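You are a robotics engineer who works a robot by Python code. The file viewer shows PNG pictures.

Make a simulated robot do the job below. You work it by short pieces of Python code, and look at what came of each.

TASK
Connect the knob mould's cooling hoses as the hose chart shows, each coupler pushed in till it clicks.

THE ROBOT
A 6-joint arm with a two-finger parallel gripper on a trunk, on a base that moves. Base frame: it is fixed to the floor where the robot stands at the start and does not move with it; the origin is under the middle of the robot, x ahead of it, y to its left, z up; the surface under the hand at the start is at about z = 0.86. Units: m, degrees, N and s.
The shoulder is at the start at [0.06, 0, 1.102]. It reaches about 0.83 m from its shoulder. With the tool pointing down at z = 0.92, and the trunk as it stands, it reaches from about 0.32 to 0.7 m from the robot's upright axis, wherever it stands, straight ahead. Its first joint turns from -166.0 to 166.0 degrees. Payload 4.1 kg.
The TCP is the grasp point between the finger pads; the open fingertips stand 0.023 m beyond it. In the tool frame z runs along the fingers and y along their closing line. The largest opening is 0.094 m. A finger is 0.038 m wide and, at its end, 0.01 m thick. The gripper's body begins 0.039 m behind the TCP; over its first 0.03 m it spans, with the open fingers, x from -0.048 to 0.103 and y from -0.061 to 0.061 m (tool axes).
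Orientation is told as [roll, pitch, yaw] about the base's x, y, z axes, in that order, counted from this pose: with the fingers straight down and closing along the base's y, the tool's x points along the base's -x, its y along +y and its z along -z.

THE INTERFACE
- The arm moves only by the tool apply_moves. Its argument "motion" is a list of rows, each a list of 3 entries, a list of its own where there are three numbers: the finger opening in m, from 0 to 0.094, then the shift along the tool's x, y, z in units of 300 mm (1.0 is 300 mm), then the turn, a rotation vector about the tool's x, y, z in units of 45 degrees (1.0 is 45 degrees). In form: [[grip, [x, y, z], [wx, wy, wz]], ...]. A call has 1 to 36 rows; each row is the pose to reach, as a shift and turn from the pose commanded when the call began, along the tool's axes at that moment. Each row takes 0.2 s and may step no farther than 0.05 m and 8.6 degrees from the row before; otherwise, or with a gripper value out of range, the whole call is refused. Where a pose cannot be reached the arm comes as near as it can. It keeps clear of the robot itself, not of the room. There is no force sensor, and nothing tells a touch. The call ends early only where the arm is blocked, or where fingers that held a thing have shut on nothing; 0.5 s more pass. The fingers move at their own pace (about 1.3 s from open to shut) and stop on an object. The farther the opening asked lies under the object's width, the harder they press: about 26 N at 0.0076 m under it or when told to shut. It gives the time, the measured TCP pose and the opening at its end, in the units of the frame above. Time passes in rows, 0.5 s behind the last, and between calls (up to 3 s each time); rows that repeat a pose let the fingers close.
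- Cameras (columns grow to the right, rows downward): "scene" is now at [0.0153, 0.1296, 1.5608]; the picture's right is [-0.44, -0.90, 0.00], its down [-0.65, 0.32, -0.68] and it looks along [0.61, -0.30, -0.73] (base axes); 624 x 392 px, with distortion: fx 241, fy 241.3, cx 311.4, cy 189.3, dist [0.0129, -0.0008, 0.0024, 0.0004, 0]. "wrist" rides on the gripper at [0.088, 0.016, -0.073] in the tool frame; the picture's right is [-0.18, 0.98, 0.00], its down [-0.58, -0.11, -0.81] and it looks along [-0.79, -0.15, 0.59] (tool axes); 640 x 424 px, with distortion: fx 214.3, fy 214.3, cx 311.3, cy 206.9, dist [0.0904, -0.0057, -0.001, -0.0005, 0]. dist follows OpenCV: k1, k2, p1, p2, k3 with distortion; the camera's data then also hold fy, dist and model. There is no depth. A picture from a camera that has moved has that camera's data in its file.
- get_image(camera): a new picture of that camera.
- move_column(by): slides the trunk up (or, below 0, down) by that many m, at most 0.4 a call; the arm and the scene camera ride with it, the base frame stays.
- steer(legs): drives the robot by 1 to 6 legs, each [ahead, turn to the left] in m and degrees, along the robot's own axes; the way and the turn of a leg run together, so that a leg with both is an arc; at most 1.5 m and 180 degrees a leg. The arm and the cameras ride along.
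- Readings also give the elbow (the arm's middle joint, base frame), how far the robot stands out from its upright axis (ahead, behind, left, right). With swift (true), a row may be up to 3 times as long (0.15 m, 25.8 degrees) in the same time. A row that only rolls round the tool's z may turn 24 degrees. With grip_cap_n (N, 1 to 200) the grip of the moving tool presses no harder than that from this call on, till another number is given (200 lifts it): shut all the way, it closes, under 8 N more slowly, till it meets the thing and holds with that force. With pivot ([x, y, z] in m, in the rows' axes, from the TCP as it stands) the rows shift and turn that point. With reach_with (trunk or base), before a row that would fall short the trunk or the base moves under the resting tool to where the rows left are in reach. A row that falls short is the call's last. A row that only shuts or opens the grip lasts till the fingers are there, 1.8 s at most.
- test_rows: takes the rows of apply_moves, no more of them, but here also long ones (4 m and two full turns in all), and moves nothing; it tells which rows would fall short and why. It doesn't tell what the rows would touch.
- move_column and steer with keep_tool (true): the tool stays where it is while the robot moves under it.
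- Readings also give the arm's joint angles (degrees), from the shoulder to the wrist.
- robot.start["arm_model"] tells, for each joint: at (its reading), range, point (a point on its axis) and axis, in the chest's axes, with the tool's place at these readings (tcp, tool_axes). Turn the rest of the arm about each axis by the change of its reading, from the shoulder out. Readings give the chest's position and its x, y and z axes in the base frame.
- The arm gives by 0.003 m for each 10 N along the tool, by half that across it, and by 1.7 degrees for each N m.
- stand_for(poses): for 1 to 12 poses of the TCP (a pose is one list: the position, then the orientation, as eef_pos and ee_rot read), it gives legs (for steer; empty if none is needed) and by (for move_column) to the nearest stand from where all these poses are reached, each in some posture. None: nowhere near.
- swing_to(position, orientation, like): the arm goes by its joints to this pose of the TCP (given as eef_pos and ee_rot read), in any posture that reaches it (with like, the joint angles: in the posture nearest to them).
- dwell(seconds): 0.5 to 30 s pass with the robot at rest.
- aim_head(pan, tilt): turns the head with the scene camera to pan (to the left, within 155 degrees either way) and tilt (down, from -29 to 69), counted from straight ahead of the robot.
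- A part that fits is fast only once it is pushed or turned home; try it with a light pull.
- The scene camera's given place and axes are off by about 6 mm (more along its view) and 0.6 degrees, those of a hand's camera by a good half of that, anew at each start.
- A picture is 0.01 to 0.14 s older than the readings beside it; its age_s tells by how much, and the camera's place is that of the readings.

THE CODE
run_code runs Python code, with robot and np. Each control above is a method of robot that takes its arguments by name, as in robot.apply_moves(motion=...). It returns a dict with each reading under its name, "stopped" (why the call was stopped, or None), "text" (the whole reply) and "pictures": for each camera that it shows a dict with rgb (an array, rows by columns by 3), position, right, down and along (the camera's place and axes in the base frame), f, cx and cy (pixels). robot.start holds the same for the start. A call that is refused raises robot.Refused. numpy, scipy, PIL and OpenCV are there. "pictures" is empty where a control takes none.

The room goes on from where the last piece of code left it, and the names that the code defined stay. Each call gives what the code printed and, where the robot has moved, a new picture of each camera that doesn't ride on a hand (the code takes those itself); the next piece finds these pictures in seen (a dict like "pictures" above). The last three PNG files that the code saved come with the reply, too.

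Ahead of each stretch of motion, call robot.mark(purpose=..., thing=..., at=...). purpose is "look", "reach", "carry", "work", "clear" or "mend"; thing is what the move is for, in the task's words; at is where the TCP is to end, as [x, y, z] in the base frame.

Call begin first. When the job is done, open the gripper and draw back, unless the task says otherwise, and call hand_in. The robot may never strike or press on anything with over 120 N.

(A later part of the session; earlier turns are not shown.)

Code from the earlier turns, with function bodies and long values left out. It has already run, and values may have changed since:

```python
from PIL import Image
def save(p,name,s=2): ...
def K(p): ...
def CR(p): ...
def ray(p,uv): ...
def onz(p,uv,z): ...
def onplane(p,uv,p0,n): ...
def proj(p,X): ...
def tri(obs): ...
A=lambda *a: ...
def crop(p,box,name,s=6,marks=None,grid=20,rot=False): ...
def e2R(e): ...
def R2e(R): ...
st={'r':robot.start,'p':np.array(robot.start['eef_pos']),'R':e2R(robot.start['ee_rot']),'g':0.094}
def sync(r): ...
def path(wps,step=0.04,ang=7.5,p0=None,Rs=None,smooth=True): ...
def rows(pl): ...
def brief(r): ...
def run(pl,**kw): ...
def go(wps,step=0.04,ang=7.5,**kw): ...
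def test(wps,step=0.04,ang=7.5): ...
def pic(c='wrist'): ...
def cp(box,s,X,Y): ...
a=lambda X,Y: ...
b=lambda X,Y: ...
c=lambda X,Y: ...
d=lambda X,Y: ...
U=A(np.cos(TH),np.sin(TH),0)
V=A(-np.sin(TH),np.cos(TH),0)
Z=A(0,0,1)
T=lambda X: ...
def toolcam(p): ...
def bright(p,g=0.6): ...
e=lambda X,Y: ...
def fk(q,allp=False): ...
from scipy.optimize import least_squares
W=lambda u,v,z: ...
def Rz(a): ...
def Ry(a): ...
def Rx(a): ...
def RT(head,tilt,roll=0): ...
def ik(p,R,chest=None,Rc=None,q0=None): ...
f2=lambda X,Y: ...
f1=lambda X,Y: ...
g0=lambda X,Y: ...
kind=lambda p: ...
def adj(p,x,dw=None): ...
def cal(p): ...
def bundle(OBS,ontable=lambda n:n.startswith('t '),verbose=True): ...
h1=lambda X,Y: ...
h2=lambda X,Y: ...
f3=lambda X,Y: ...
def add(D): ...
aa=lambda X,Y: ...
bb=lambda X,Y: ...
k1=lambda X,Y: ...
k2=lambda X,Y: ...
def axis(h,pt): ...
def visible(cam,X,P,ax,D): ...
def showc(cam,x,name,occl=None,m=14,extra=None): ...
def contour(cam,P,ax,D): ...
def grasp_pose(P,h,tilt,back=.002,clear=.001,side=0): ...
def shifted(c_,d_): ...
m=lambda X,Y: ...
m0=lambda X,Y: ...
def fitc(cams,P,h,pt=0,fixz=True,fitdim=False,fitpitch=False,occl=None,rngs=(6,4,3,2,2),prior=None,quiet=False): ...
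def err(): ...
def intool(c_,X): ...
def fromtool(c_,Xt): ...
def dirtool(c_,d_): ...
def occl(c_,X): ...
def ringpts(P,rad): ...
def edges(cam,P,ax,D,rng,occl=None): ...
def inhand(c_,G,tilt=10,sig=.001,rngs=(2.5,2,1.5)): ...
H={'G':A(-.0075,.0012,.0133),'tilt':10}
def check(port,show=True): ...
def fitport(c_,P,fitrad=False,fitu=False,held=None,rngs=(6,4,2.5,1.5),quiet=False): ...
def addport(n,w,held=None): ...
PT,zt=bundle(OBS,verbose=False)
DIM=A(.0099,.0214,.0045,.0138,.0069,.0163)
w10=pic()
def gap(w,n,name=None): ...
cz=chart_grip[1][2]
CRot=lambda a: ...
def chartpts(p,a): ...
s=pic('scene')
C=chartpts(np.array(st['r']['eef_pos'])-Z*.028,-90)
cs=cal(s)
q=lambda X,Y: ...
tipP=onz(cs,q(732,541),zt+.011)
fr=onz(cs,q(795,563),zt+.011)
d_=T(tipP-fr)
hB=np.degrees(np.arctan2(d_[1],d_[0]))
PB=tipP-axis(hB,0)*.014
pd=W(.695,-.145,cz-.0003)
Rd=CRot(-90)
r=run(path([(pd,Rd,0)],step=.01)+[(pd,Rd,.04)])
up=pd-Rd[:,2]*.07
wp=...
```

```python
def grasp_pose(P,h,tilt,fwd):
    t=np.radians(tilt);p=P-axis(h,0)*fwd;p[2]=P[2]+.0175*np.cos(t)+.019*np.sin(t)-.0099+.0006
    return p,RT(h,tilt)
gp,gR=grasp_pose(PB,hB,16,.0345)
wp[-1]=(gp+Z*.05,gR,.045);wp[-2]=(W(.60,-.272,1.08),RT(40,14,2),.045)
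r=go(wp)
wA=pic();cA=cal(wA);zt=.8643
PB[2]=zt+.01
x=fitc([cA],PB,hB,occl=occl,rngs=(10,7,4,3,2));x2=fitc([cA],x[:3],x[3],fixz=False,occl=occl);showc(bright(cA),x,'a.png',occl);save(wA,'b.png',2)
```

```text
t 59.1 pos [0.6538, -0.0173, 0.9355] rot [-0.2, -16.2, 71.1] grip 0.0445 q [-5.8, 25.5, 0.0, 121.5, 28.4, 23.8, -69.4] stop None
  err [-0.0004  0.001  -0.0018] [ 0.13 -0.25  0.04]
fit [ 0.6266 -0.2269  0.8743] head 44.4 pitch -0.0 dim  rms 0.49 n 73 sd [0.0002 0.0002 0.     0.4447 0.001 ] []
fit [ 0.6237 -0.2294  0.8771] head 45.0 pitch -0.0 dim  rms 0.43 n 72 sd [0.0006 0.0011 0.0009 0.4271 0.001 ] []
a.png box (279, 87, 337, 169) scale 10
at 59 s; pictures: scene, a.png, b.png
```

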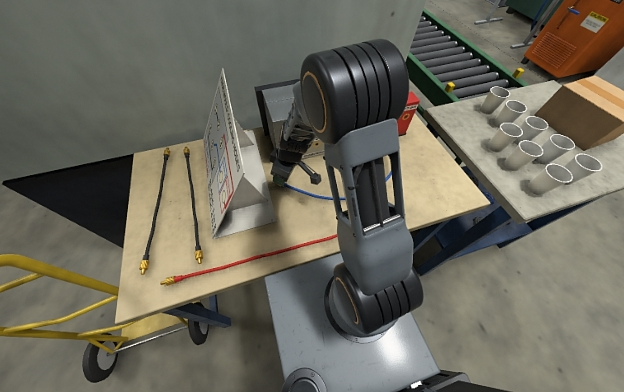

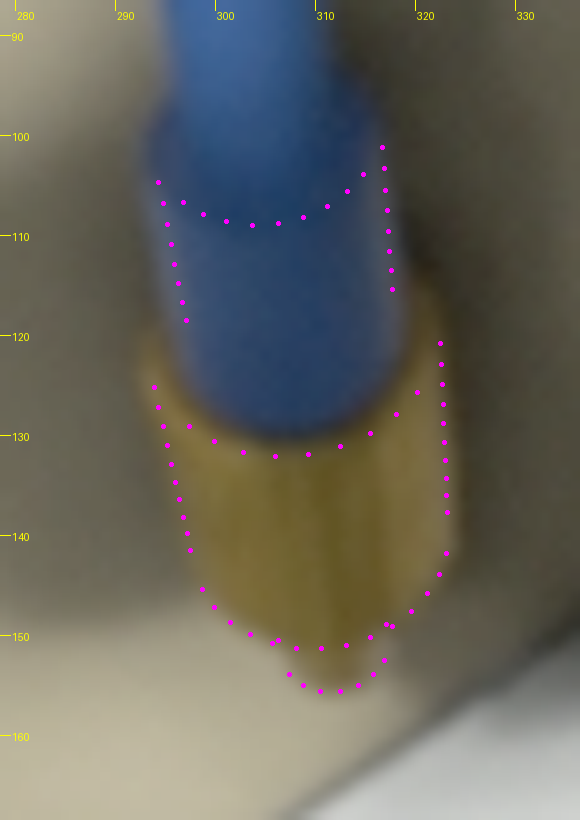

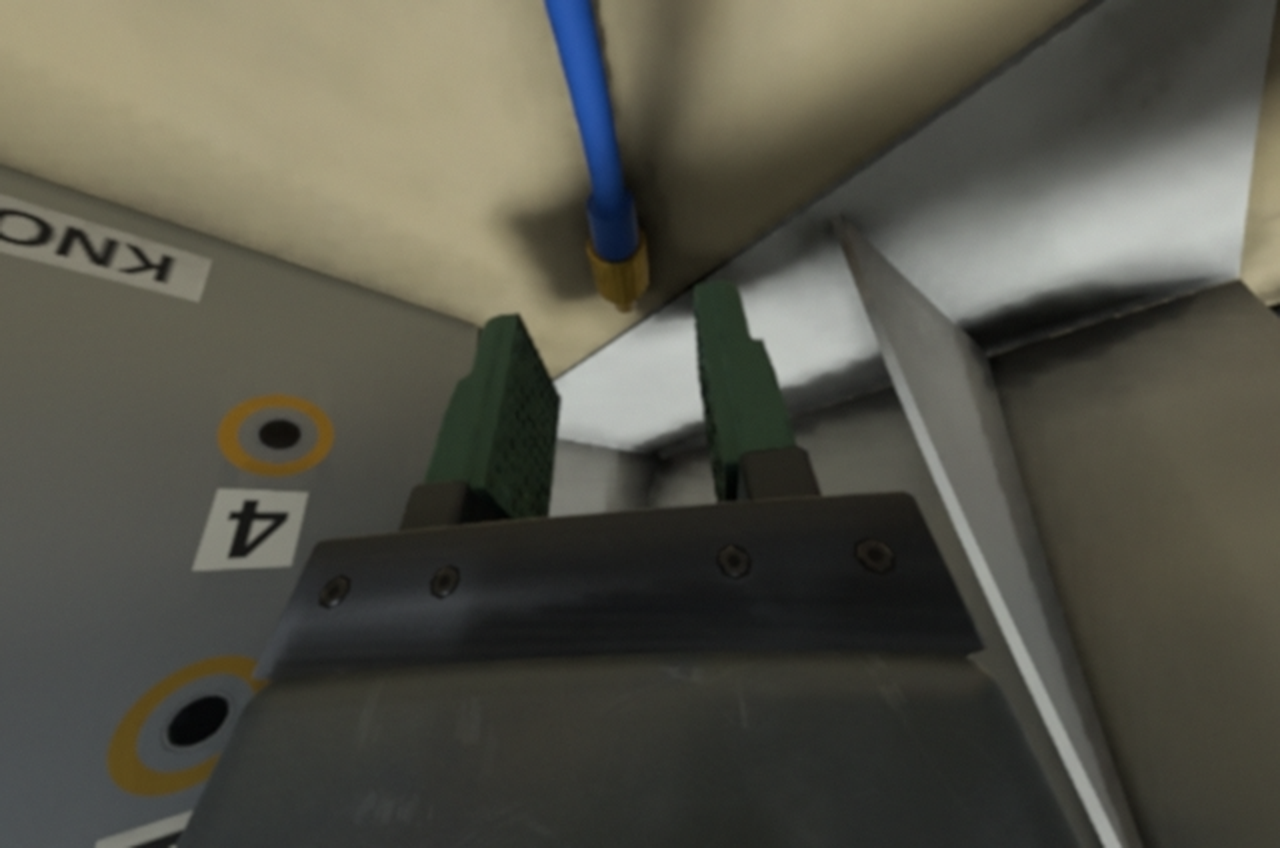

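```python
addport('p4',wA);addport('p4',w10);addport('p1',wA)
PB=(x[:3]*2+x2[:3])/3;PB[2]=zt+.01;hB=44.7
gp,gR=grasp_pose(PB,hB,16,.0345)
r=go([(gp-err()*.6,gR,.038)],step=.02)
def refine(P,h,prev=()):
    w=pic();c_=cal(w);x=fitc([c_],P,h,occl=occl,rngs=(6,4,2.5,2));x2=fitc([cal(k) for k in prev]+[c_],x[:3],x[3],fixz=False,occl=occl,rngs=(4,2.5,2,1.5));showc(bright(c_),x2,'a.png',occl,m=40)
    for y in(x,x2):
        d_=y[:3]-fromtool(c_,A(0,.0007,0));ax=axis(y[3],0);print('   fwd %.1f side %.1f down %.1f'%(d_@ax*1e3,d_@np.cross(Z,ax)*1e3,-d_[2]*1e3),'in tool',intool(c_,y[:3]))
    print('tcp',T(np.array(st['r']['eef_pos'])),'head',R2e(st['R'])[2]-21);H['w']=w;return x2
x=refine(PB,hB,[wA])
```

```text
t 60.2 pos [0.6525, -0.022, 0.8867] rot [-0.2, -16.1, 65.9] grip 0.0379 q [-5.8, 32.6, 0.0, 122.0, 38.7, 16.2, -75.6] stop None
  err [ 0.0007 -0.0016 -0.0014] [ 0.01 -0.22  0.14]
fit [ 0.6226 -0.2279  0.8743] head 44.6 pitch -0.0 dim  rms 0.46 n 67 sd [0.0002 0.0004 0.     0.4246 0.001 ] []
fit [ 0.6246 -0.2262  0.8734] head 44.6 pitch -0.0 dim  rms 0.36 n 137 sd [0.0005 0.0009 0.0004 0.2918 0.001 ] [ 0.0018 -0.0005  0.0014]
a.png box (260, 132, 374, 252) scale 7
   fwd 31.9 side 2.6 down 11.9 in tool [-0.0273  0.0031  0.0203]
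   fwd 34.4 side 2.4 down 12.8 in tool [-0.0295  0.0029  0.0219]
tcp [ 0.6013 -0.2544  0.8867] head 44.7
at 60 s; pictures: scene, a.png
```

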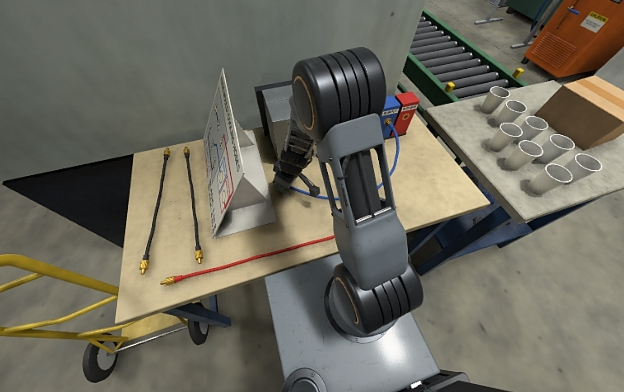

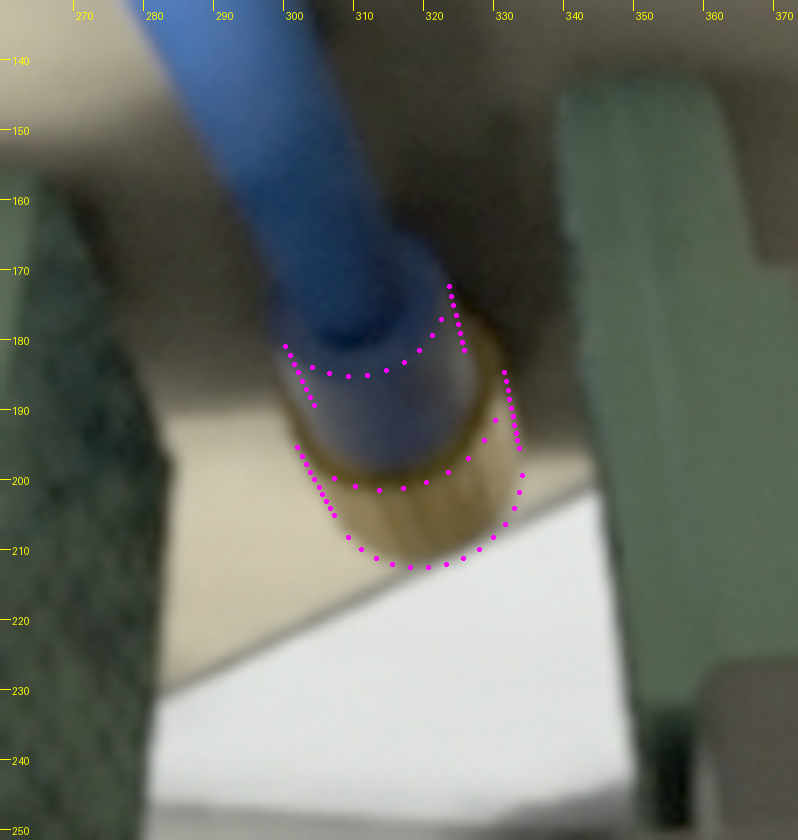

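```python
cG=cal(H['w']);F=intool(cG,x[:3]);p=st['p']+st['R'][:,1]*.0018
r=run([(p,st['R'],.034),(p,st['R'],0)])
def setH(F,tilt):
    t=np.radians(tilt);H['G']=A(F[0],.0007,F[2])-.014*A(-np.cos(t),0,np.sin(t));H['tilt']=tilt
setH(F,16)
def held(name='a.png',rngs=(2.5,2,1.5)):
    w=pic();c_=cal(w);x=inhand(c_,H['G'],H['tilt'],rngs=rngs);showc(bright(c_),x,name,occl,m=20);H['w']=w;H['x']=x;return x
x=held();print(H['G'])
```

```text
t 61.1 pos [0.6519, -0.02, 0.8882] rot [0.0, -16.0, 65.7] grip 0.0188 q [-6.1, 32.5, 0.0, 122.1, 38.1, 16.2, -74.7] stop None
  err [ 0.0018 -0.0003  0.0001] [ 0. -0.  0.]
fit [ 0.6258 -0.2264  0.874 ] head 45.5 pitch -1.2 dim  rms 0.39 n 44 sd [0.0005 0.0008 0.0004 0.5395 0.6145] []
in hand: front [-0.0291  0.0007  0.022 ] grip pt [-0.0157  0.0005  0.0179] tilt needed 17.1 yaw 0.7
a.png box (275, 152, 350, 232) scale 11
[-0.0161  0.0007  0.018 ]
at 61 s; pictures: scene, a.png
```

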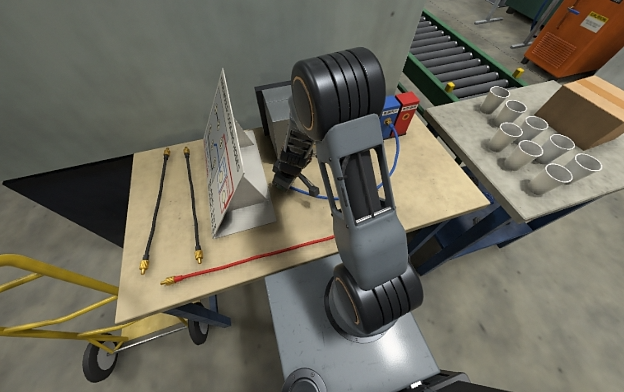

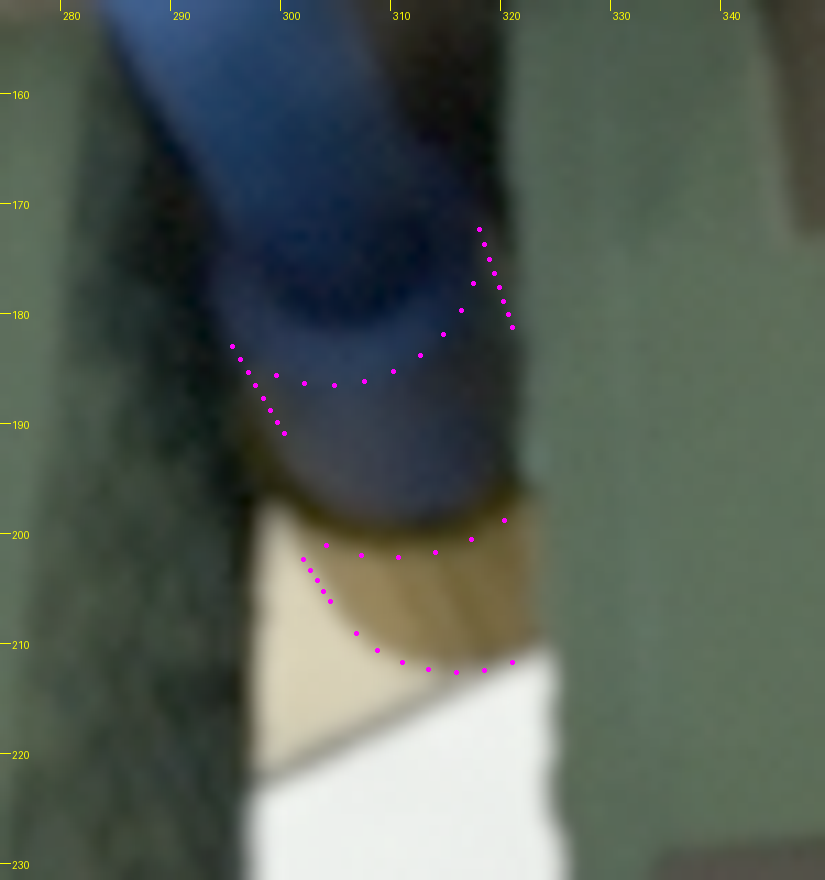

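```python
UF=.6985
for i,n in enumerate(['p1','p2','p3','p4','p5','p6']): PT[n]=W(UF,-.3942+(1-i%3)*.0796,1.005 if i<3 else .930)
PT['supply']=W(UF,-.6555,.9645);PT['return']=W(UF,-.7292,.9645)
def tip_tool():
    t=np.radians(H['tilt']);return H['G']+(.014+DIM[3])*A(-np.cos(t),0,np.sin(t))
def pre(port,gap_):
    R=RT(0,H['tilt']);return PT[port]-U*gap_-R@tip_tool(),R
H['G']=A(-.0159,.0006,.0179);H['tilt']=16.5
pp,pR=pre('p5',.015)
robot.mark(purpose='carry',thing='blue hose coupler to port 5',at=pp.tolist())
wp=[(st['p']+Z*.03-V*.01,RT(42,16),0),(W(.61,-.36,.945),RT(8,16),0),(pp-U*.012,pR,0),(pp,pR,0)];test(wp)
r=go(wp,step=.025,ang=6)
def check(port,others=(),show=True,rngs=(2.5,2,1.5)):
    w=pic();c_=cal(w);x=inhand(c_,H['G'],H['tilt'],rngs=rngs);xp=fitport(c_,PT[port],held=x)
    tip=x[:3]+axis(*x[3:5])*DIM[3];tipN=fromtool(c_,tip_tool());d_=xp[:3]-tipN
    print('own ring: fitted tip',(T(xp[:3]-tip)*1000).round(1),'nominal tip',(T(d_)*1000).round(1))
    if others:
        obs=[(PT[n],proj(c_,fitport(c_,PT[n],held=np.r_[PT[n],0,0,DIM] if n in DONE else None)[:3])[0],.15 if n not in DONE else .3) for n in others]+[(PT[port],proj(c_,xp[:3])[0],.4)]
        s=least_squares(lambda t:np.concatenate([(proj(c_,P+t*1e-3)[0]-uv)/sg for P,uv,sg in obs]+[t/1.]),np.zeros(3));P=PT[port]+s.x*1e-3;d_=P-tipN
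        print('all rings: shift',T(s.x).round(1),'fitted tip',(T(P-tip)*1000).round(1),'nominal tip',(T(d_)*1000).round(1),'res',s.fun[:-3].round(1))
    print('arm err mm',(T(err())*1000).round(1),'tcp',T(np.array(st['r']['eef_pos'])),'cmd',T(st['p']))
    if show:
        X=ringpts(xp[:3],xp[3:])[0];X=X[~occl(c_,X)&visible(c_,X,x[:3],axis(*x[3:5]),x[5:])];showc(bright(c_,.6),x,'a.png',occl,extra=X if len(X) else None)
    H['w']=w;H['x']=x;return d_
DONE={'supply'}
dd=check('p5',('p4','p6'));save(H['w'],'b.png',2)
```

```text
every row is in reach
t 63.6 pos [0.7358, -0.1415, 0.9431] rot [0.0, -16.5, 20.9] grip 0.0188 q [9.9, 27.0, 0.0, 117.3, 8.6, 19.6, -17.6] stop None
  err [ 0.0011 -0.0006  0.0005] [ 0.  -0.  -0.1]
fit [ 0.6733 -0.393   0.9301] head 0.8 pitch -0.7 dim  rms 0.43 n 42 sd [0.0009 0.0004 0.0004 0.6523 0.7199] []
in hand: front [-0.0293  0.0011  0.0223] grip pt [-0.0159  0.0009  0.0182] tilt needed 17.1 yaw 0.8
port [ 0.6985 -0.3922  0.9307]  rms 0.18 n 23 [323.0091 210.7729]
own ring: fitted tip [11.4  0.6  0.8] nominal tip [11.5  1.3  0.2]
port [ 0.6985 -0.3123  0.9309]  rms 0.13 n 108 [429.6739 198.9809]
port [ 0.6985 -0.4719  0.931 ]  rms 0.13 n 23 [231.4156 221.4897]
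all rings: shift [-0.4  2.1  1. ] fitted tip [11.   0.8  1.1] nominal tip [11.1  1.5  0.5] res [-0.3  0.1 -0.1 -0.4  0.4  0.5]
arm err mm [ 0.8 -1.   0.5] tcp [ 0.6362 -0.3958  0.9431] cmd [ 0.6354 -0.3948  0.9426]
a.png box (282, 158, 345, 240) scale 10
at 64 s; pictures: scene, a.png, b.png
```

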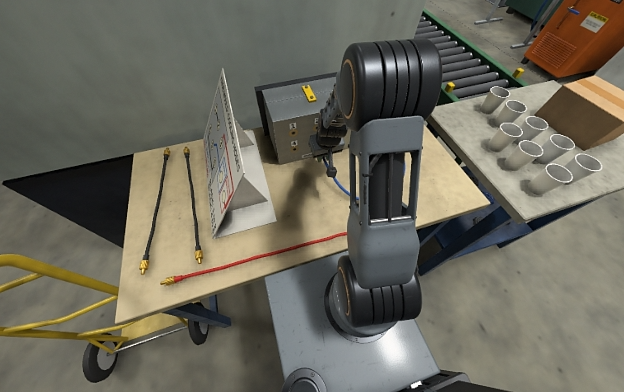

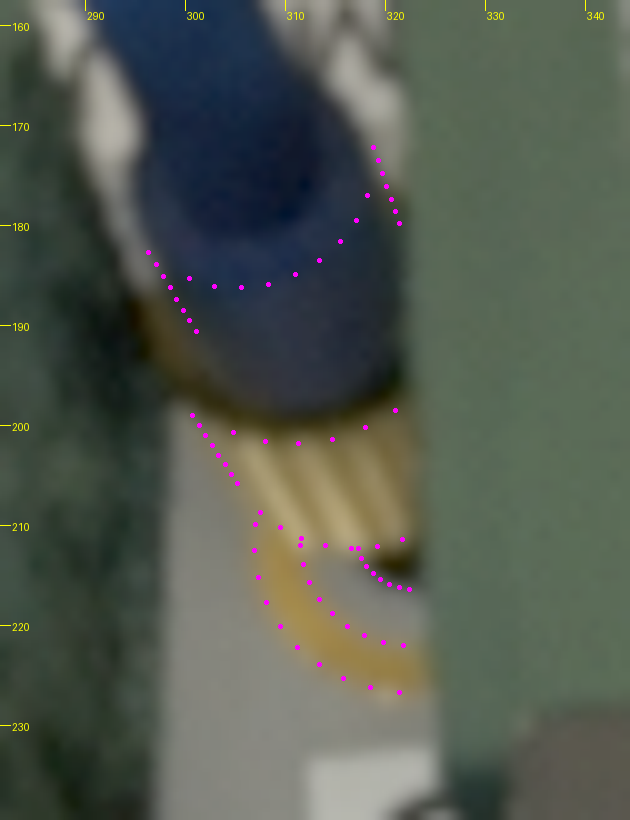

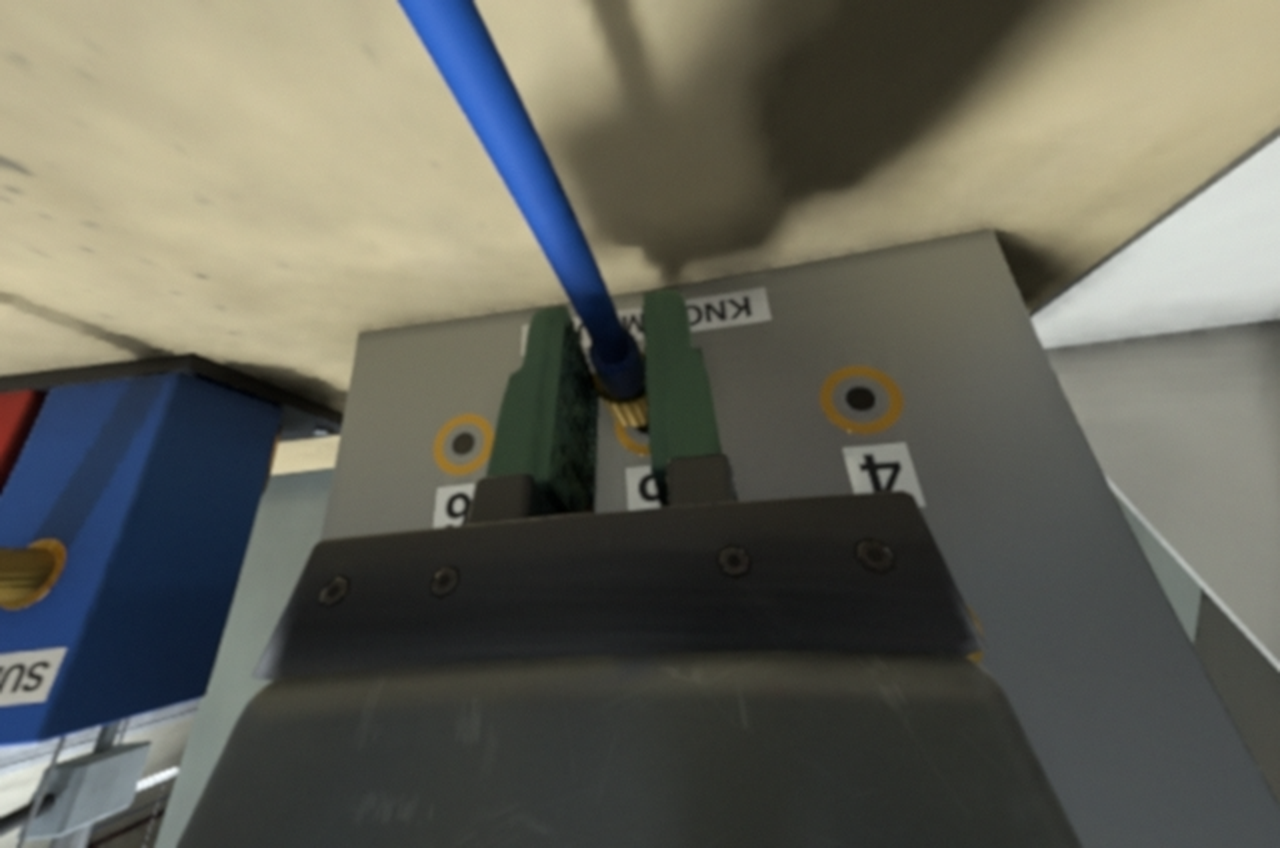

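```python
def creep(du,dv=0,dz=0,step=.003,R=None):
    p=st['p'];n=max(1,int(np.ceil(abs(du)/step)));R=st['R'] if R is None else R
    return run([(p+U*du*(i+1)/n+(V*dv+Z*dz)*min(1,(i+1)/max(1,n//2)),R,0) for i in range(n)])
robot.mark(purpose='work',thing='blue hose coupler into port 5',at=(st['p']+U*.026).tolist())
r=creep(.0095,.001,.0007,step=.004)
dd=check('p5',('p4','p6'))
```

```text
t 64.6 pos [0.7437, -0.1354, 0.942] rot [0.1, -16.5, 20.9] grip 0.0188 q [9.5, 27.9, 0.0, 115.5, 7.9, 20.5, -16.7] stop None
  err [ 0.0005  0.0011 -0.0013] [ 0.09  0.03 -0.07]
fit [ 0.6801 -0.3935  0.9297] head 0.6 pitch -0.4 dim  rms 0.40 n 40 sd [0.0009 0.0004 0.0004 0.6492 0.8225] []
in hand: front [-0.0293  0.0009  0.0223] grip pt [-0.0159  0.0008  0.0183] tilt needed 16.8 yaw 0.6
port [ 0.6985 -0.394   0.9296]  rms 0.32 n 23 [320.1405 207.4343]
own ring: fitted tip [ 4.6 -0.6 -0. ] nominal tip [ 4.7 -0.1 -0.5]
port [ 0.6985 -0.3133  0.9294]  rms 0.13 n 108 [431.5182 194.1167]
port [ 0.6985 -0.4749  0.9291]  rms 0.11 n 64 [224.301  218.0512]
all rings: shift [-2.2  0.4  0.1] fitted tip [ 2.4 -0.4  0.5] nominal tip [ 2.5  0.1 -0. ] res [-0.3 -1.1  0.5  1.7 -0.3 -0.9]
arm err mm [ 0.9  0.9 -1.3] tcp [ 0.6458 -0.3929  0.942 ] cmd [ 0.6449 -0.3938  0.9433]
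a.png box (282, 158, 345, 237) scale 11
at 65 s; pictures: scene, a.png
```

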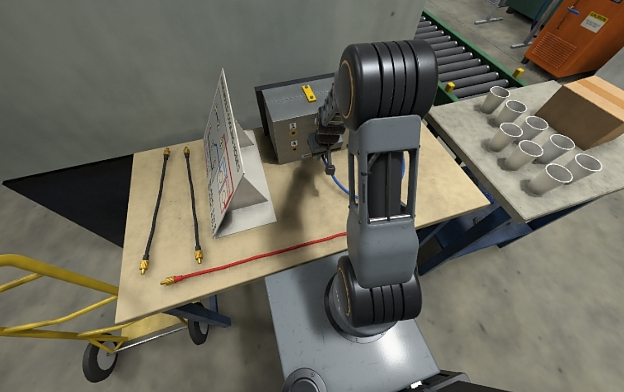

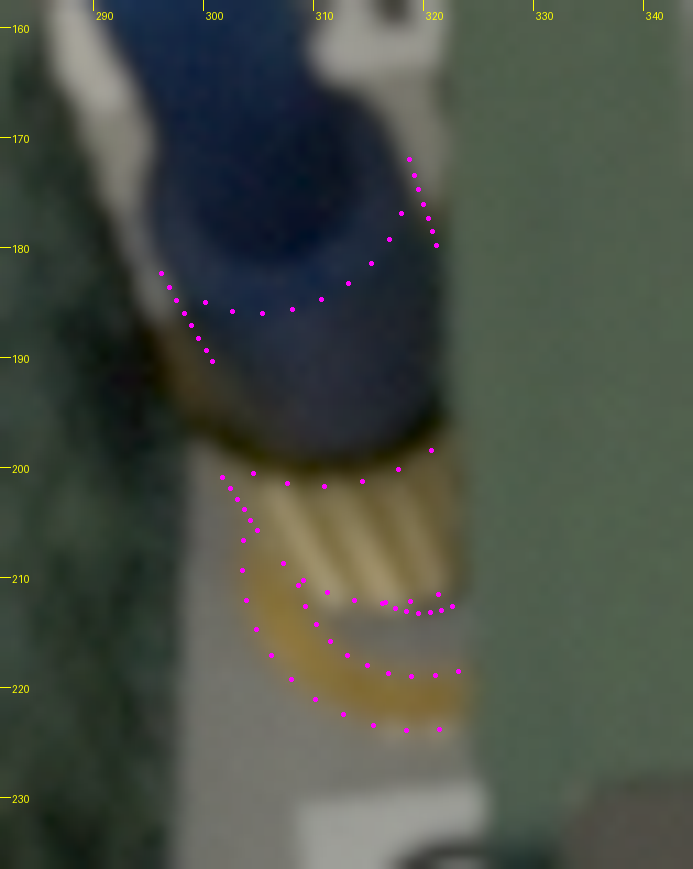

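```python
u_start=st['p']@U+dd@U
r=creep(.008,0,0.0001,step=.0025)
dd=check('p5',('p4','p6'))
```

```text
t 65.8 pos [0.7492, -0.1338, 0.9409] rot [-0.1, -16.3, 21.2] grip 0.0187 q [9.4, 28.9, 0.0, 113.8, 7.3, 21.5, -16.0] stop None
  err [-0.0014 -0.0001 -0.0025] [-0.16  0.15  0.17]
fit [ 0.6865 -0.3932  0.9296] head 0.0 pitch -0.9 dim  rms 0.35 n 40 sd [0.0009 0.0004 0.0004 0.5783 0.7588] []
in hand: front [-0.0292  0.0006  0.0222] grip pt [-0.0158  0.0007  0.0181] tilt needed 17.1 yaw -0.0
port [ 0.6985 -0.3936  0.9296]  rms 0.21 n 18 [318.6371 204.9491]
own ring: fitted tip [-1.8 -0.4  0.2] nominal tip [-1.8 -0.4 -0.3]
port [ 0.6985 -0.3127  0.9294]  rms 0.13 n 108 [434.9826 191.0472]
port [ 0.6985 -0.4743  0.9294]  rms 0.11 n 87 [219.5359 216.1885]
all rings: shift [-2.2  1.   0.3] fitted tip [-4.  -0.   0.9] nominal tip [-4.   0.   0.4] res [-0.3 -0.1  0.2  0.4  0.4 -0.6]
arm err mm [-1.4  0.4 -2.5] tcp [ 0.6515 -0.3934  0.9409] cmd [ 0.6529 -0.3938  0.9434]
a.png box (282, 158, 344, 235) scale 11
at 66 s; pictures: scene, a.png
```

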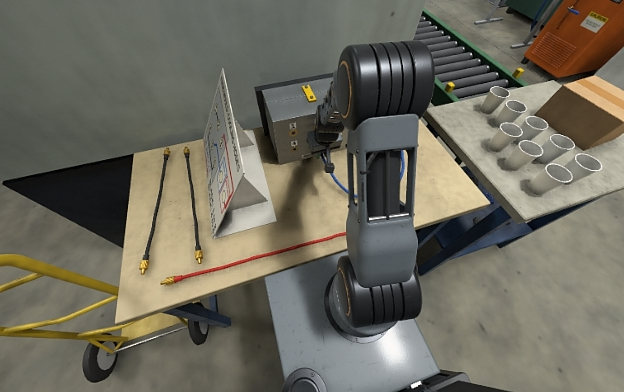

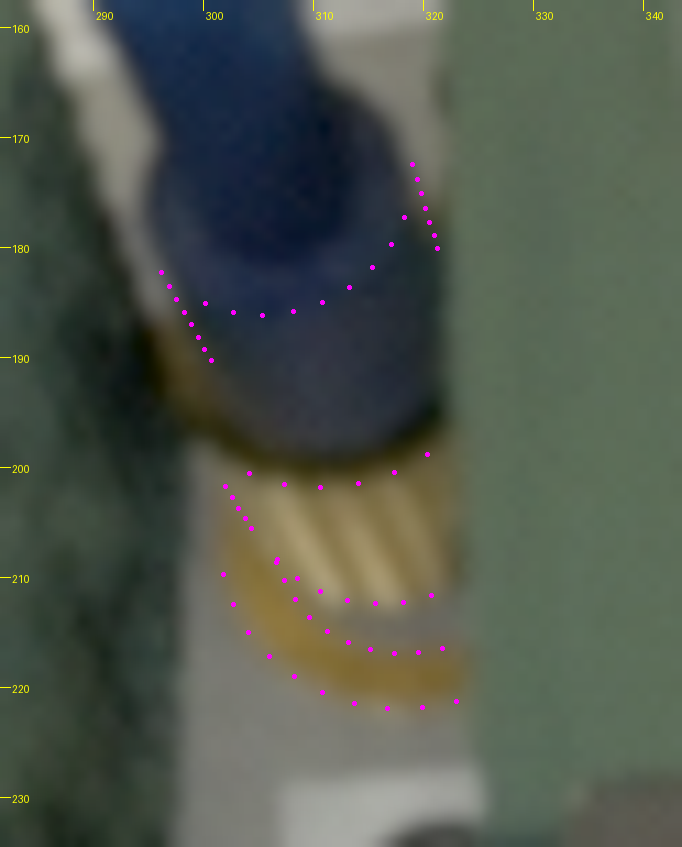

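```python
tu=lambda:float(np.array(st['r']['eef_pos'])@U)
u0=tu();r=creep(.007,step=.0025);print('advanced',tu()-u0)
if tu()-u0>.0035:
    r=creep(.009,step=.003);print('advanced',tu()-u0)
dd=check('p5',('p4','p6'))
```

```text
t 66.7 pos [0.7552, -0.1318, 0.9427] rot [-0.1, -16.2, 21.2] grip 0.0187 q [9.2, 29.8, 0.0, 112.5, 6.9, 22.1, -15.5] stop None
  err [-0.002  -0.0006 -0.0007] [-0.2   0.25  0.17]
advanced 0.006318218458073899
t 67.6 pos [0.7618, -0.1289, 0.9413] rot [0.0, -15.6, 21.0] grip 0.019 q [9.0, 30.8, 0.0, 110.5, 6.1, 23.5, -14.3] stop None
  err [-0.0038 -0.001  -0.0021] [-0.32  0.84 -0.  ]
advanced 0.013519116326636826
fit [ 0.6998 -0.3925  0.9267] head -2.0 pitch -7.4 dim  rms 0.48 n 38 sd [0.0009 0.0004 0.0004 0.6123 0.7592] []
in hand: front [-0.029   0.0005  0.0233] grip pt [-0.0161  0.001   0.0178] tilt needed 23.0 yaw -2.0
port [ 0.6985 -0.3926  0.9294]  rms 0.18 n 11 [316.2896 200.6699]
own ring: fitted tip [-15.    0.3   4.5] nominal tip [-15.1  -0.2   1.6]
port [ 0.6985 -0.3128  0.9292]  rms 0.11 n 108 [441.465  184.8582]
port [ 0.6985 -0.4723  0.929 ]  rms 0.10 n 107 [210.2932 212.7939]
all rings: shift [-0.2  1.7 -0.8] fitted tip [-15.3   0.4   4.3] nominal tip [-15.3  -0.2   1.3] res [-0.2 -0.8  0.   1.5  0.1 -1. ]
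arm err mm [-3.9  0.5 -2.1] tcp [ 0.665  -0.3933  0.9413] cmd [ 0.6689 -0.3938  0.9434]
a.png box (284, 163, 344, 232) scale 13
at 68 s; pictures: scene, a.png
```

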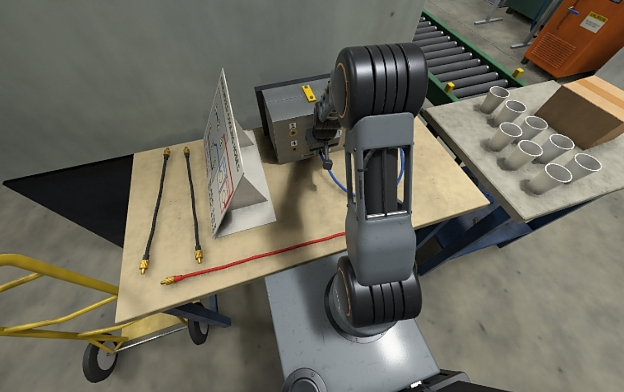

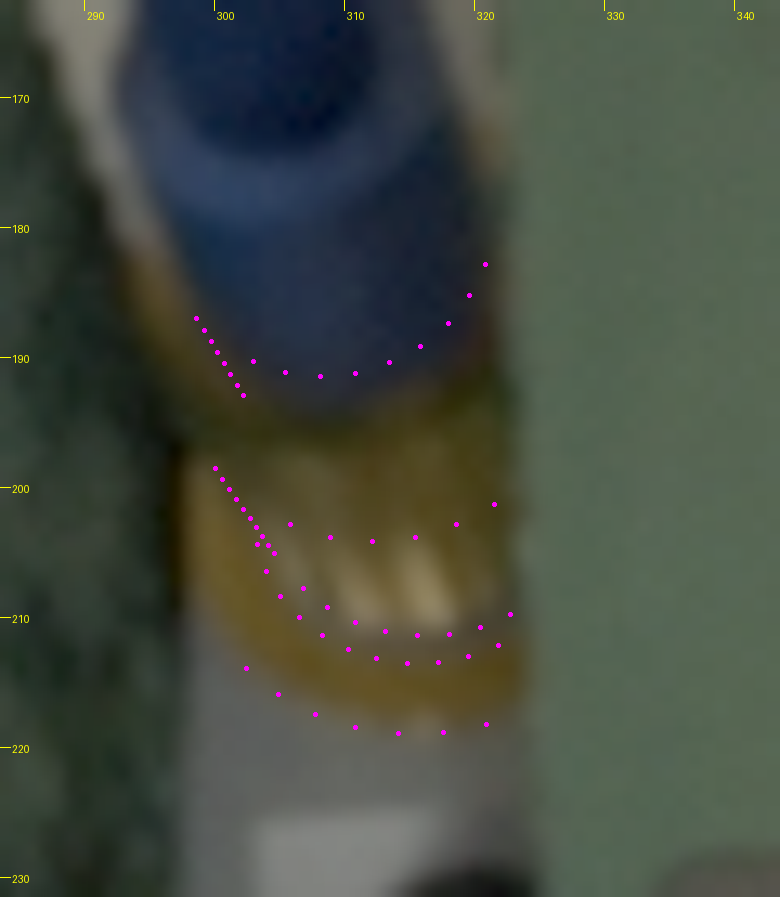

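```python
w=pic();c_=cal(w);Pp=PT['p5']+W(-.0002,.0017,-.0008)
def inport(c_,Pp,g0,pt0,name='a.png',rngs=(2.5,2,1.5)):
    P=Pp-axis(0,pt0)*g0
    def pr(xx):
        ax=axis(*xx[3:5]);Q=xx[:3]+ax*((Pp-xx[:3])@U)/(ax@U);return np.r_[(Q-Pp)@V/.0004,(Q-Pp)[2]/.0004,xx[3]/1.5]
    oc=lambda c,X:occl(c,X)|((X-Pp)@U>.001)
    x=fitc([c_],P,0,pt0,fixz=False,fitpitch=True,occl=oc,prior=pr,rngs=rngs);print('gap %.1f'%((Pp-x[:3])@U*1e3),'front in tool',intool(c_,x[:3]))
    if name: showc(bright(c_),x,name,oc,m=22)
    return x
for g0,pt0 in [(.002,5),(.008,1),(.005,3)]: x=inport(c_,Pp,g0,pt0)
print('box corner u',fromtool(c_,A(-.048,0,-.05))@U,Pp@U)
s=pic('scene');crop(bright(s),(280,90,370,200),'b.png',9)
```

```text
fit [ 0.6933 -0.3924  0.929 ] head -0.6 pitch 1.2 dim  rms 0.25 n 43 sd [0.0012 0.0004 0.0003 0.5183 0.6891] []
gap 5.0 front in tool [-0.0233  0.0006  0.0193]
a.png box (271, 144, 351, 232) scale 10
fit [ 0.6925 -0.3923  0.9291] head -0.5 pitch 0.6 dim  rms 0.33 n 42 sd [0.0012 0.0005 0.0004 0.518  0.7179] []
gap 5.8 front in tool [-0.0226  0.0006  0.019 ]
a.png box (271, 143, 351, 232) scale 10
fit [ 0.6933 -0.3924  0.929 ] head -0.6 pitch 1.2 dim  rms 0.23 n 42 sd [0.0012 0.0004 0.0003 0.5234 0.6917] []
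gap 5.0 front in tool [-0.0233  0.0006  0.0193]
a.png box (271, 143, 351, 232) scale 10
box corner u 0.6985194433250324 0.6983
at 68 s; pictures: a.png, b.png
```

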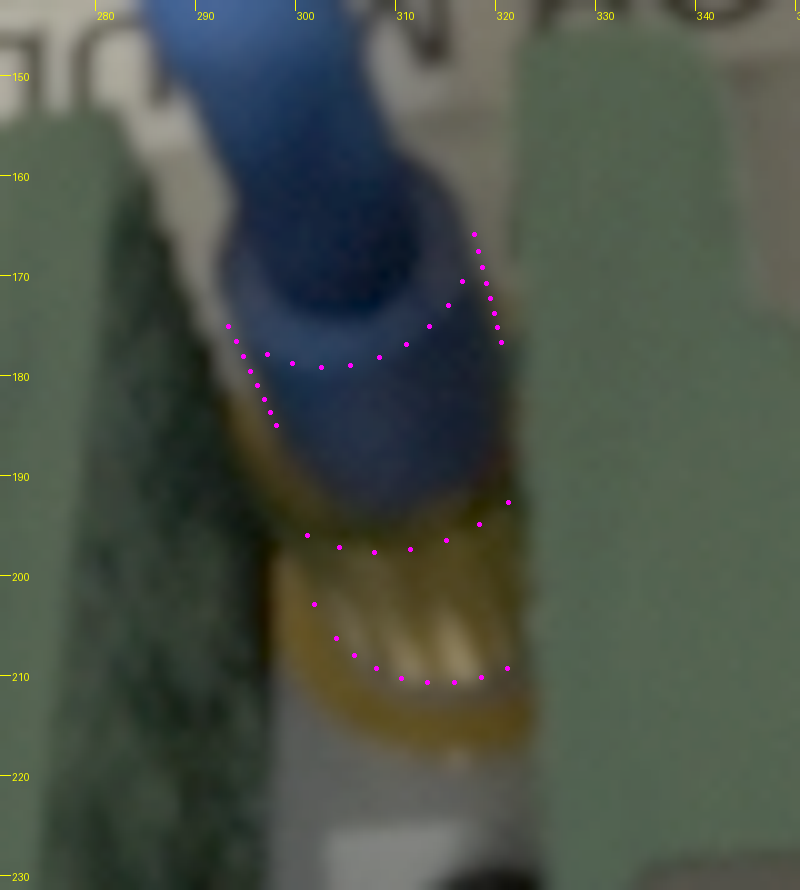

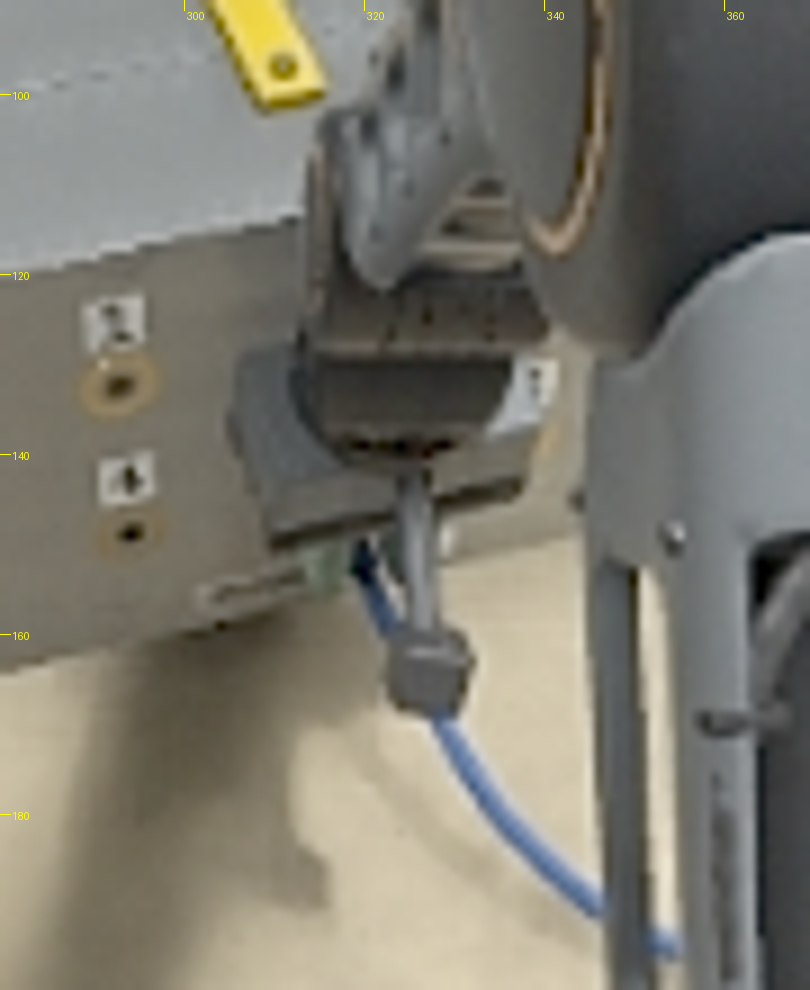

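```python
robot.mark(purpose='work',thing='blue hose coupler into port 5 (grip behind its shoulder)',at=W(.654,-.3935,.940).tolist())
R=st['R'];p=W(.6645,-.3938,.9428);p2=W(.6455,-.3938,.9402)
r=run([(p,R,0),(p,R,.025),((p+p2)/2,R,.025),(p2,R,.025),(p2,R,.025),(p2,R,0)])
w=pic();c_=cal(w)
def portnow(c_,port,others):
    obs=[(PT[n],proj(c_,fitport(c_,PT[n],held=np.r_[PT[n],0,0,DIM] if n in DONE else None,quiet=True)[:3])[0],.15 if n not in DONE else .3) for n in others]
    s=least_squares(lambda t:np.concatenate([(proj(c_,P+t*1e-3)[0]-uv)/sg for P,uv,sg in obs]+[t/1.]),np.zeros(3));return PT[port]+s.x*1e-3
Pp=portnow(c_,'p5',('p4','p6'));x=inport(c_,Pp,.005,1);crop(bright(w),(200,100,460,270),'b.png',5)
```

```text
t 69.7 pos [0.7457, -0.135, 0.9397] rot [-0.4, -16.8, 21.1] grip 0.0137 q [9.3, 28.4, 0.0, 115.4, 6.9, 19.7, -15.5] stop None
  err [ 0.0019  0.0013 -0.0005] [-0.25 -0.42 -0.01]
fit [ 0.6892 -0.3933  0.9287] head -0.7 pitch 0.0 dim  rms 0.49 n 18 sd [0.0035 0.0012 0.0005 0.9499 1.7558] []
gap 7.8 front in tool [-0.0366  0.0007  0.0214]
a.png box (277, 160, 353, 241) scale 11
at 70 s; pictures: scene, a.png, b.png
```

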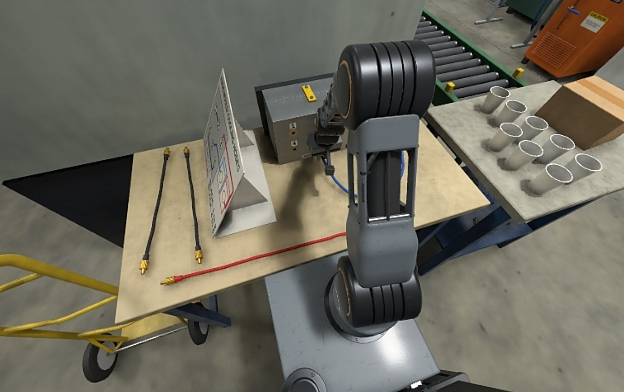

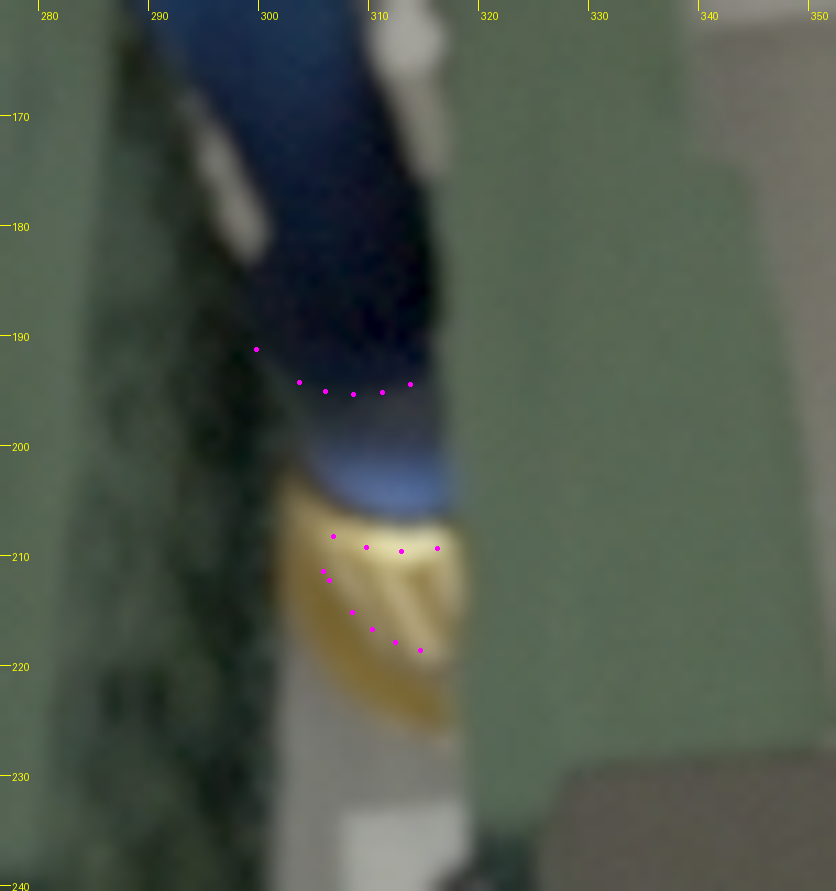

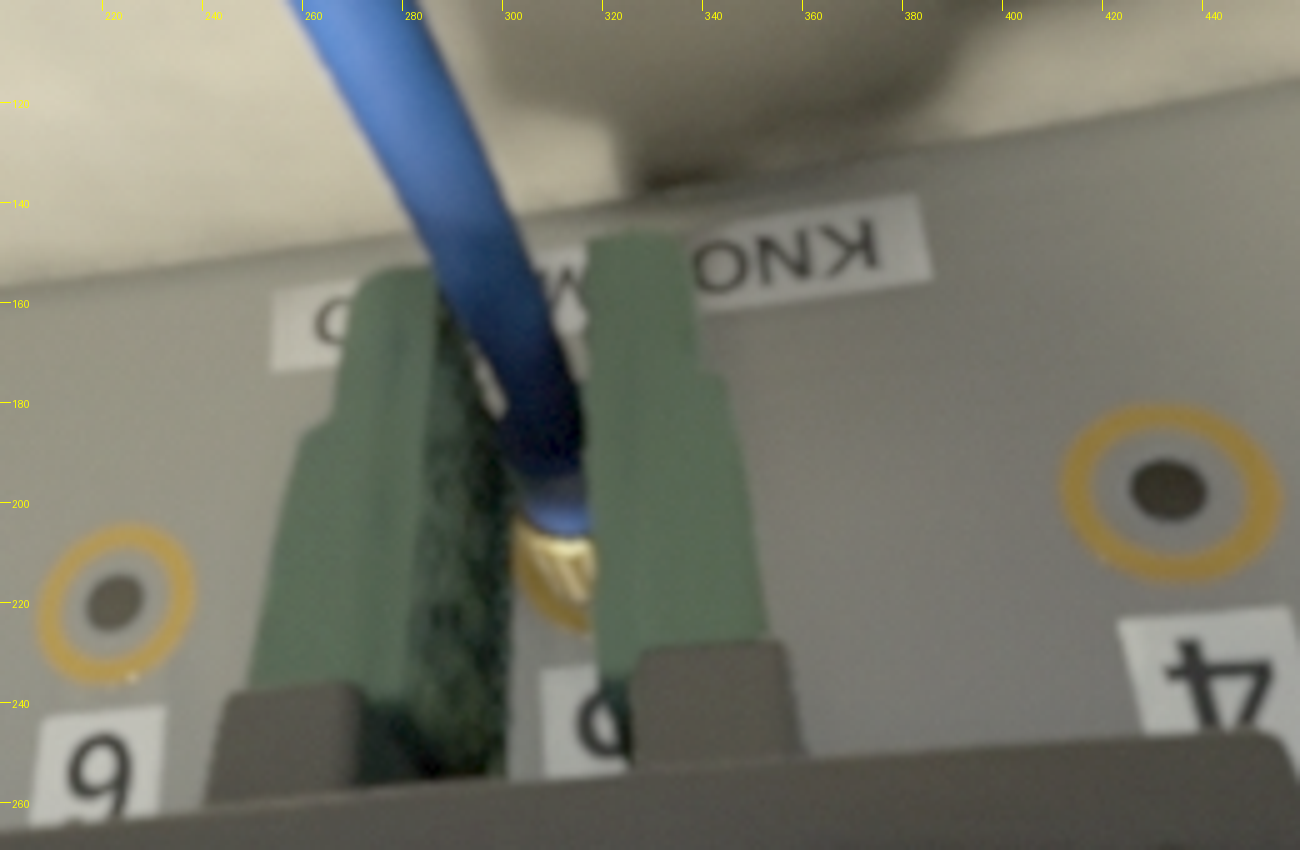

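```python
def depth(port,others):
    c_=cal(pic());Pp=portnow(c_,port,others);d_=Pp-fromtool(c_,A(0,.0007,0));print('   port from tcp (u,v,z) mm',(T(d_)*1e3).round(1),'arm err',(T(err())*1e3).round(1),'cmd u %.4f'%(st['p']@U));return c_,Pp
depth('p5',('p4','p6'))
r=creep(.009,step=.003);depth('p5',('p4','p6'))
r=creep(.004,step=.002);c_,Pp=depth('p5',('p4','p6'));x=inport(c_,Pp,.001,0)
```

```text
port from tcp (u,v,z) mm [49.  -0.5 -9.8] arm err [ 2.3  0.5 -0.5] cmd u 0.6455
t 70.5 pos [0.7461, -0.1349, 0.9398] rot [-0.2, -15.9, 21.0] grip 0.0136 q [9.2, 29.0, 0.0, 114.3, 6.4, 21.1, -14.9] stop None
  err [-0.0061 -0.0018 -0.0004] [-0.39  0.49 -0.06]
   port from tcp (u,v,z) mm [48.8 -0.4 -9.9] arm err [-6.3  0.5 -0.4] cmd u 0.6545
t 71.1 pos [0.7489, -0.1343, 0.9401] rot [-0.2, -15.8, 21.0] grip 0.0136 q [9.1, 29.5, 0.0, 113.4, 6.1, 21.7, -14.5] stop None
  err [-0.007  -0.0026 -0.0001] [-0.43  0.58 -0.06]
   port from tcp (u,v,z) mm [ 45.   -0.4 -10. ] arm err [-7.5  0.  -0.1] cmd u 0.6585
fit [ 0.6961 -0.3918  0.9295] head -0.9 pitch -3.4 dim  rms 0.32 n 25 sd [0.0027 0.001  0.0005 0.8572 1.2483] []
gap 0.9 front in tool [-0.0397  0.0009  0.0218]
a.png box (279, 165, 354, 243) scale 11
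at 71 s; pictures: scene, a.png
```

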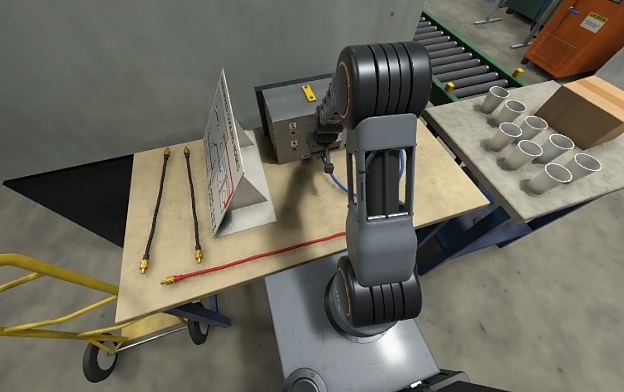

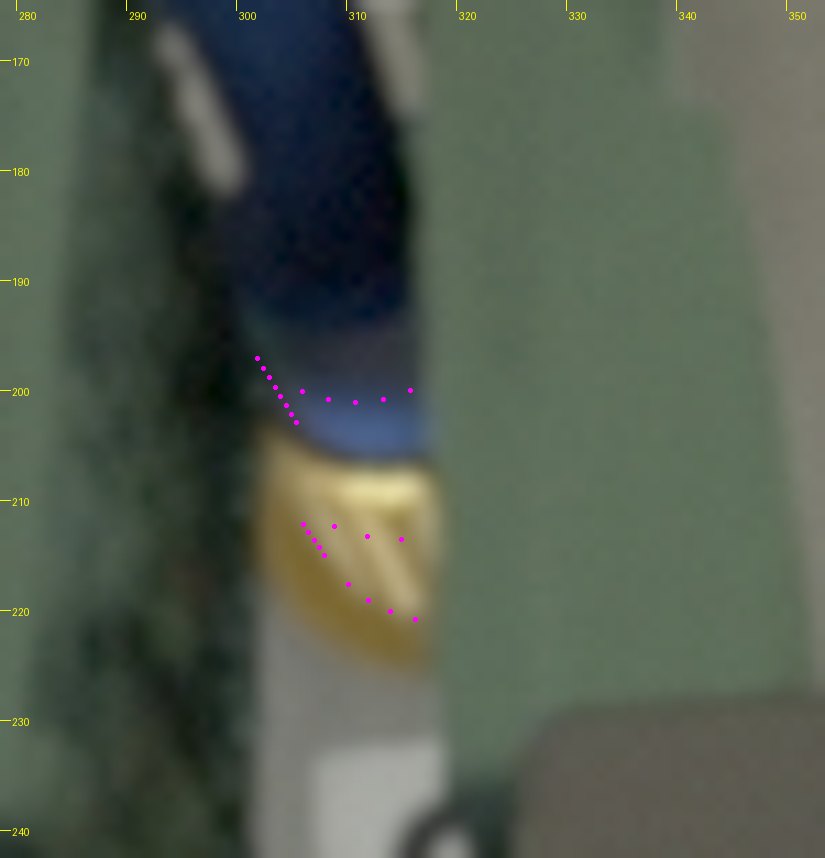

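```python
wa=pic()
r=creep(-.012,step=.006);c_,Pp=depth('p5',('p4','p6'));wb=pic()
def pair(wa,wb,box=(285,175,335,240),name='a.png'):
    ims=[]
    for w in(wa,wb): crop(bright(w),box,'t.tmp.png',12,grid=5);ims.append(np.array(Image.open('t.tmp.png')))
    import os;os.remove('t.tmp.png');Image.fromarray(np.hstack(ims)).save(name)
pair(wa,wb)
```

```text
t 71.8 pos [0.7486, -0.1342, 0.9398] rot [-0.4, -17.0, 21.0] grip 0.0134 q [9.2, 28.7, 0.0, 114.9, 6.7, 19.7, -15.1] stop None
  err [ 0.0039  0.0018 -0.0004] [-0.18 -0.6  -0.12]
   port from tcp (u,v,z) mm [45.2 -0.5 -9.7] arm err [ 4.3  0.2 -0.4] cmd u 0.6465
at 72 s; pictures: scene, a.png
```

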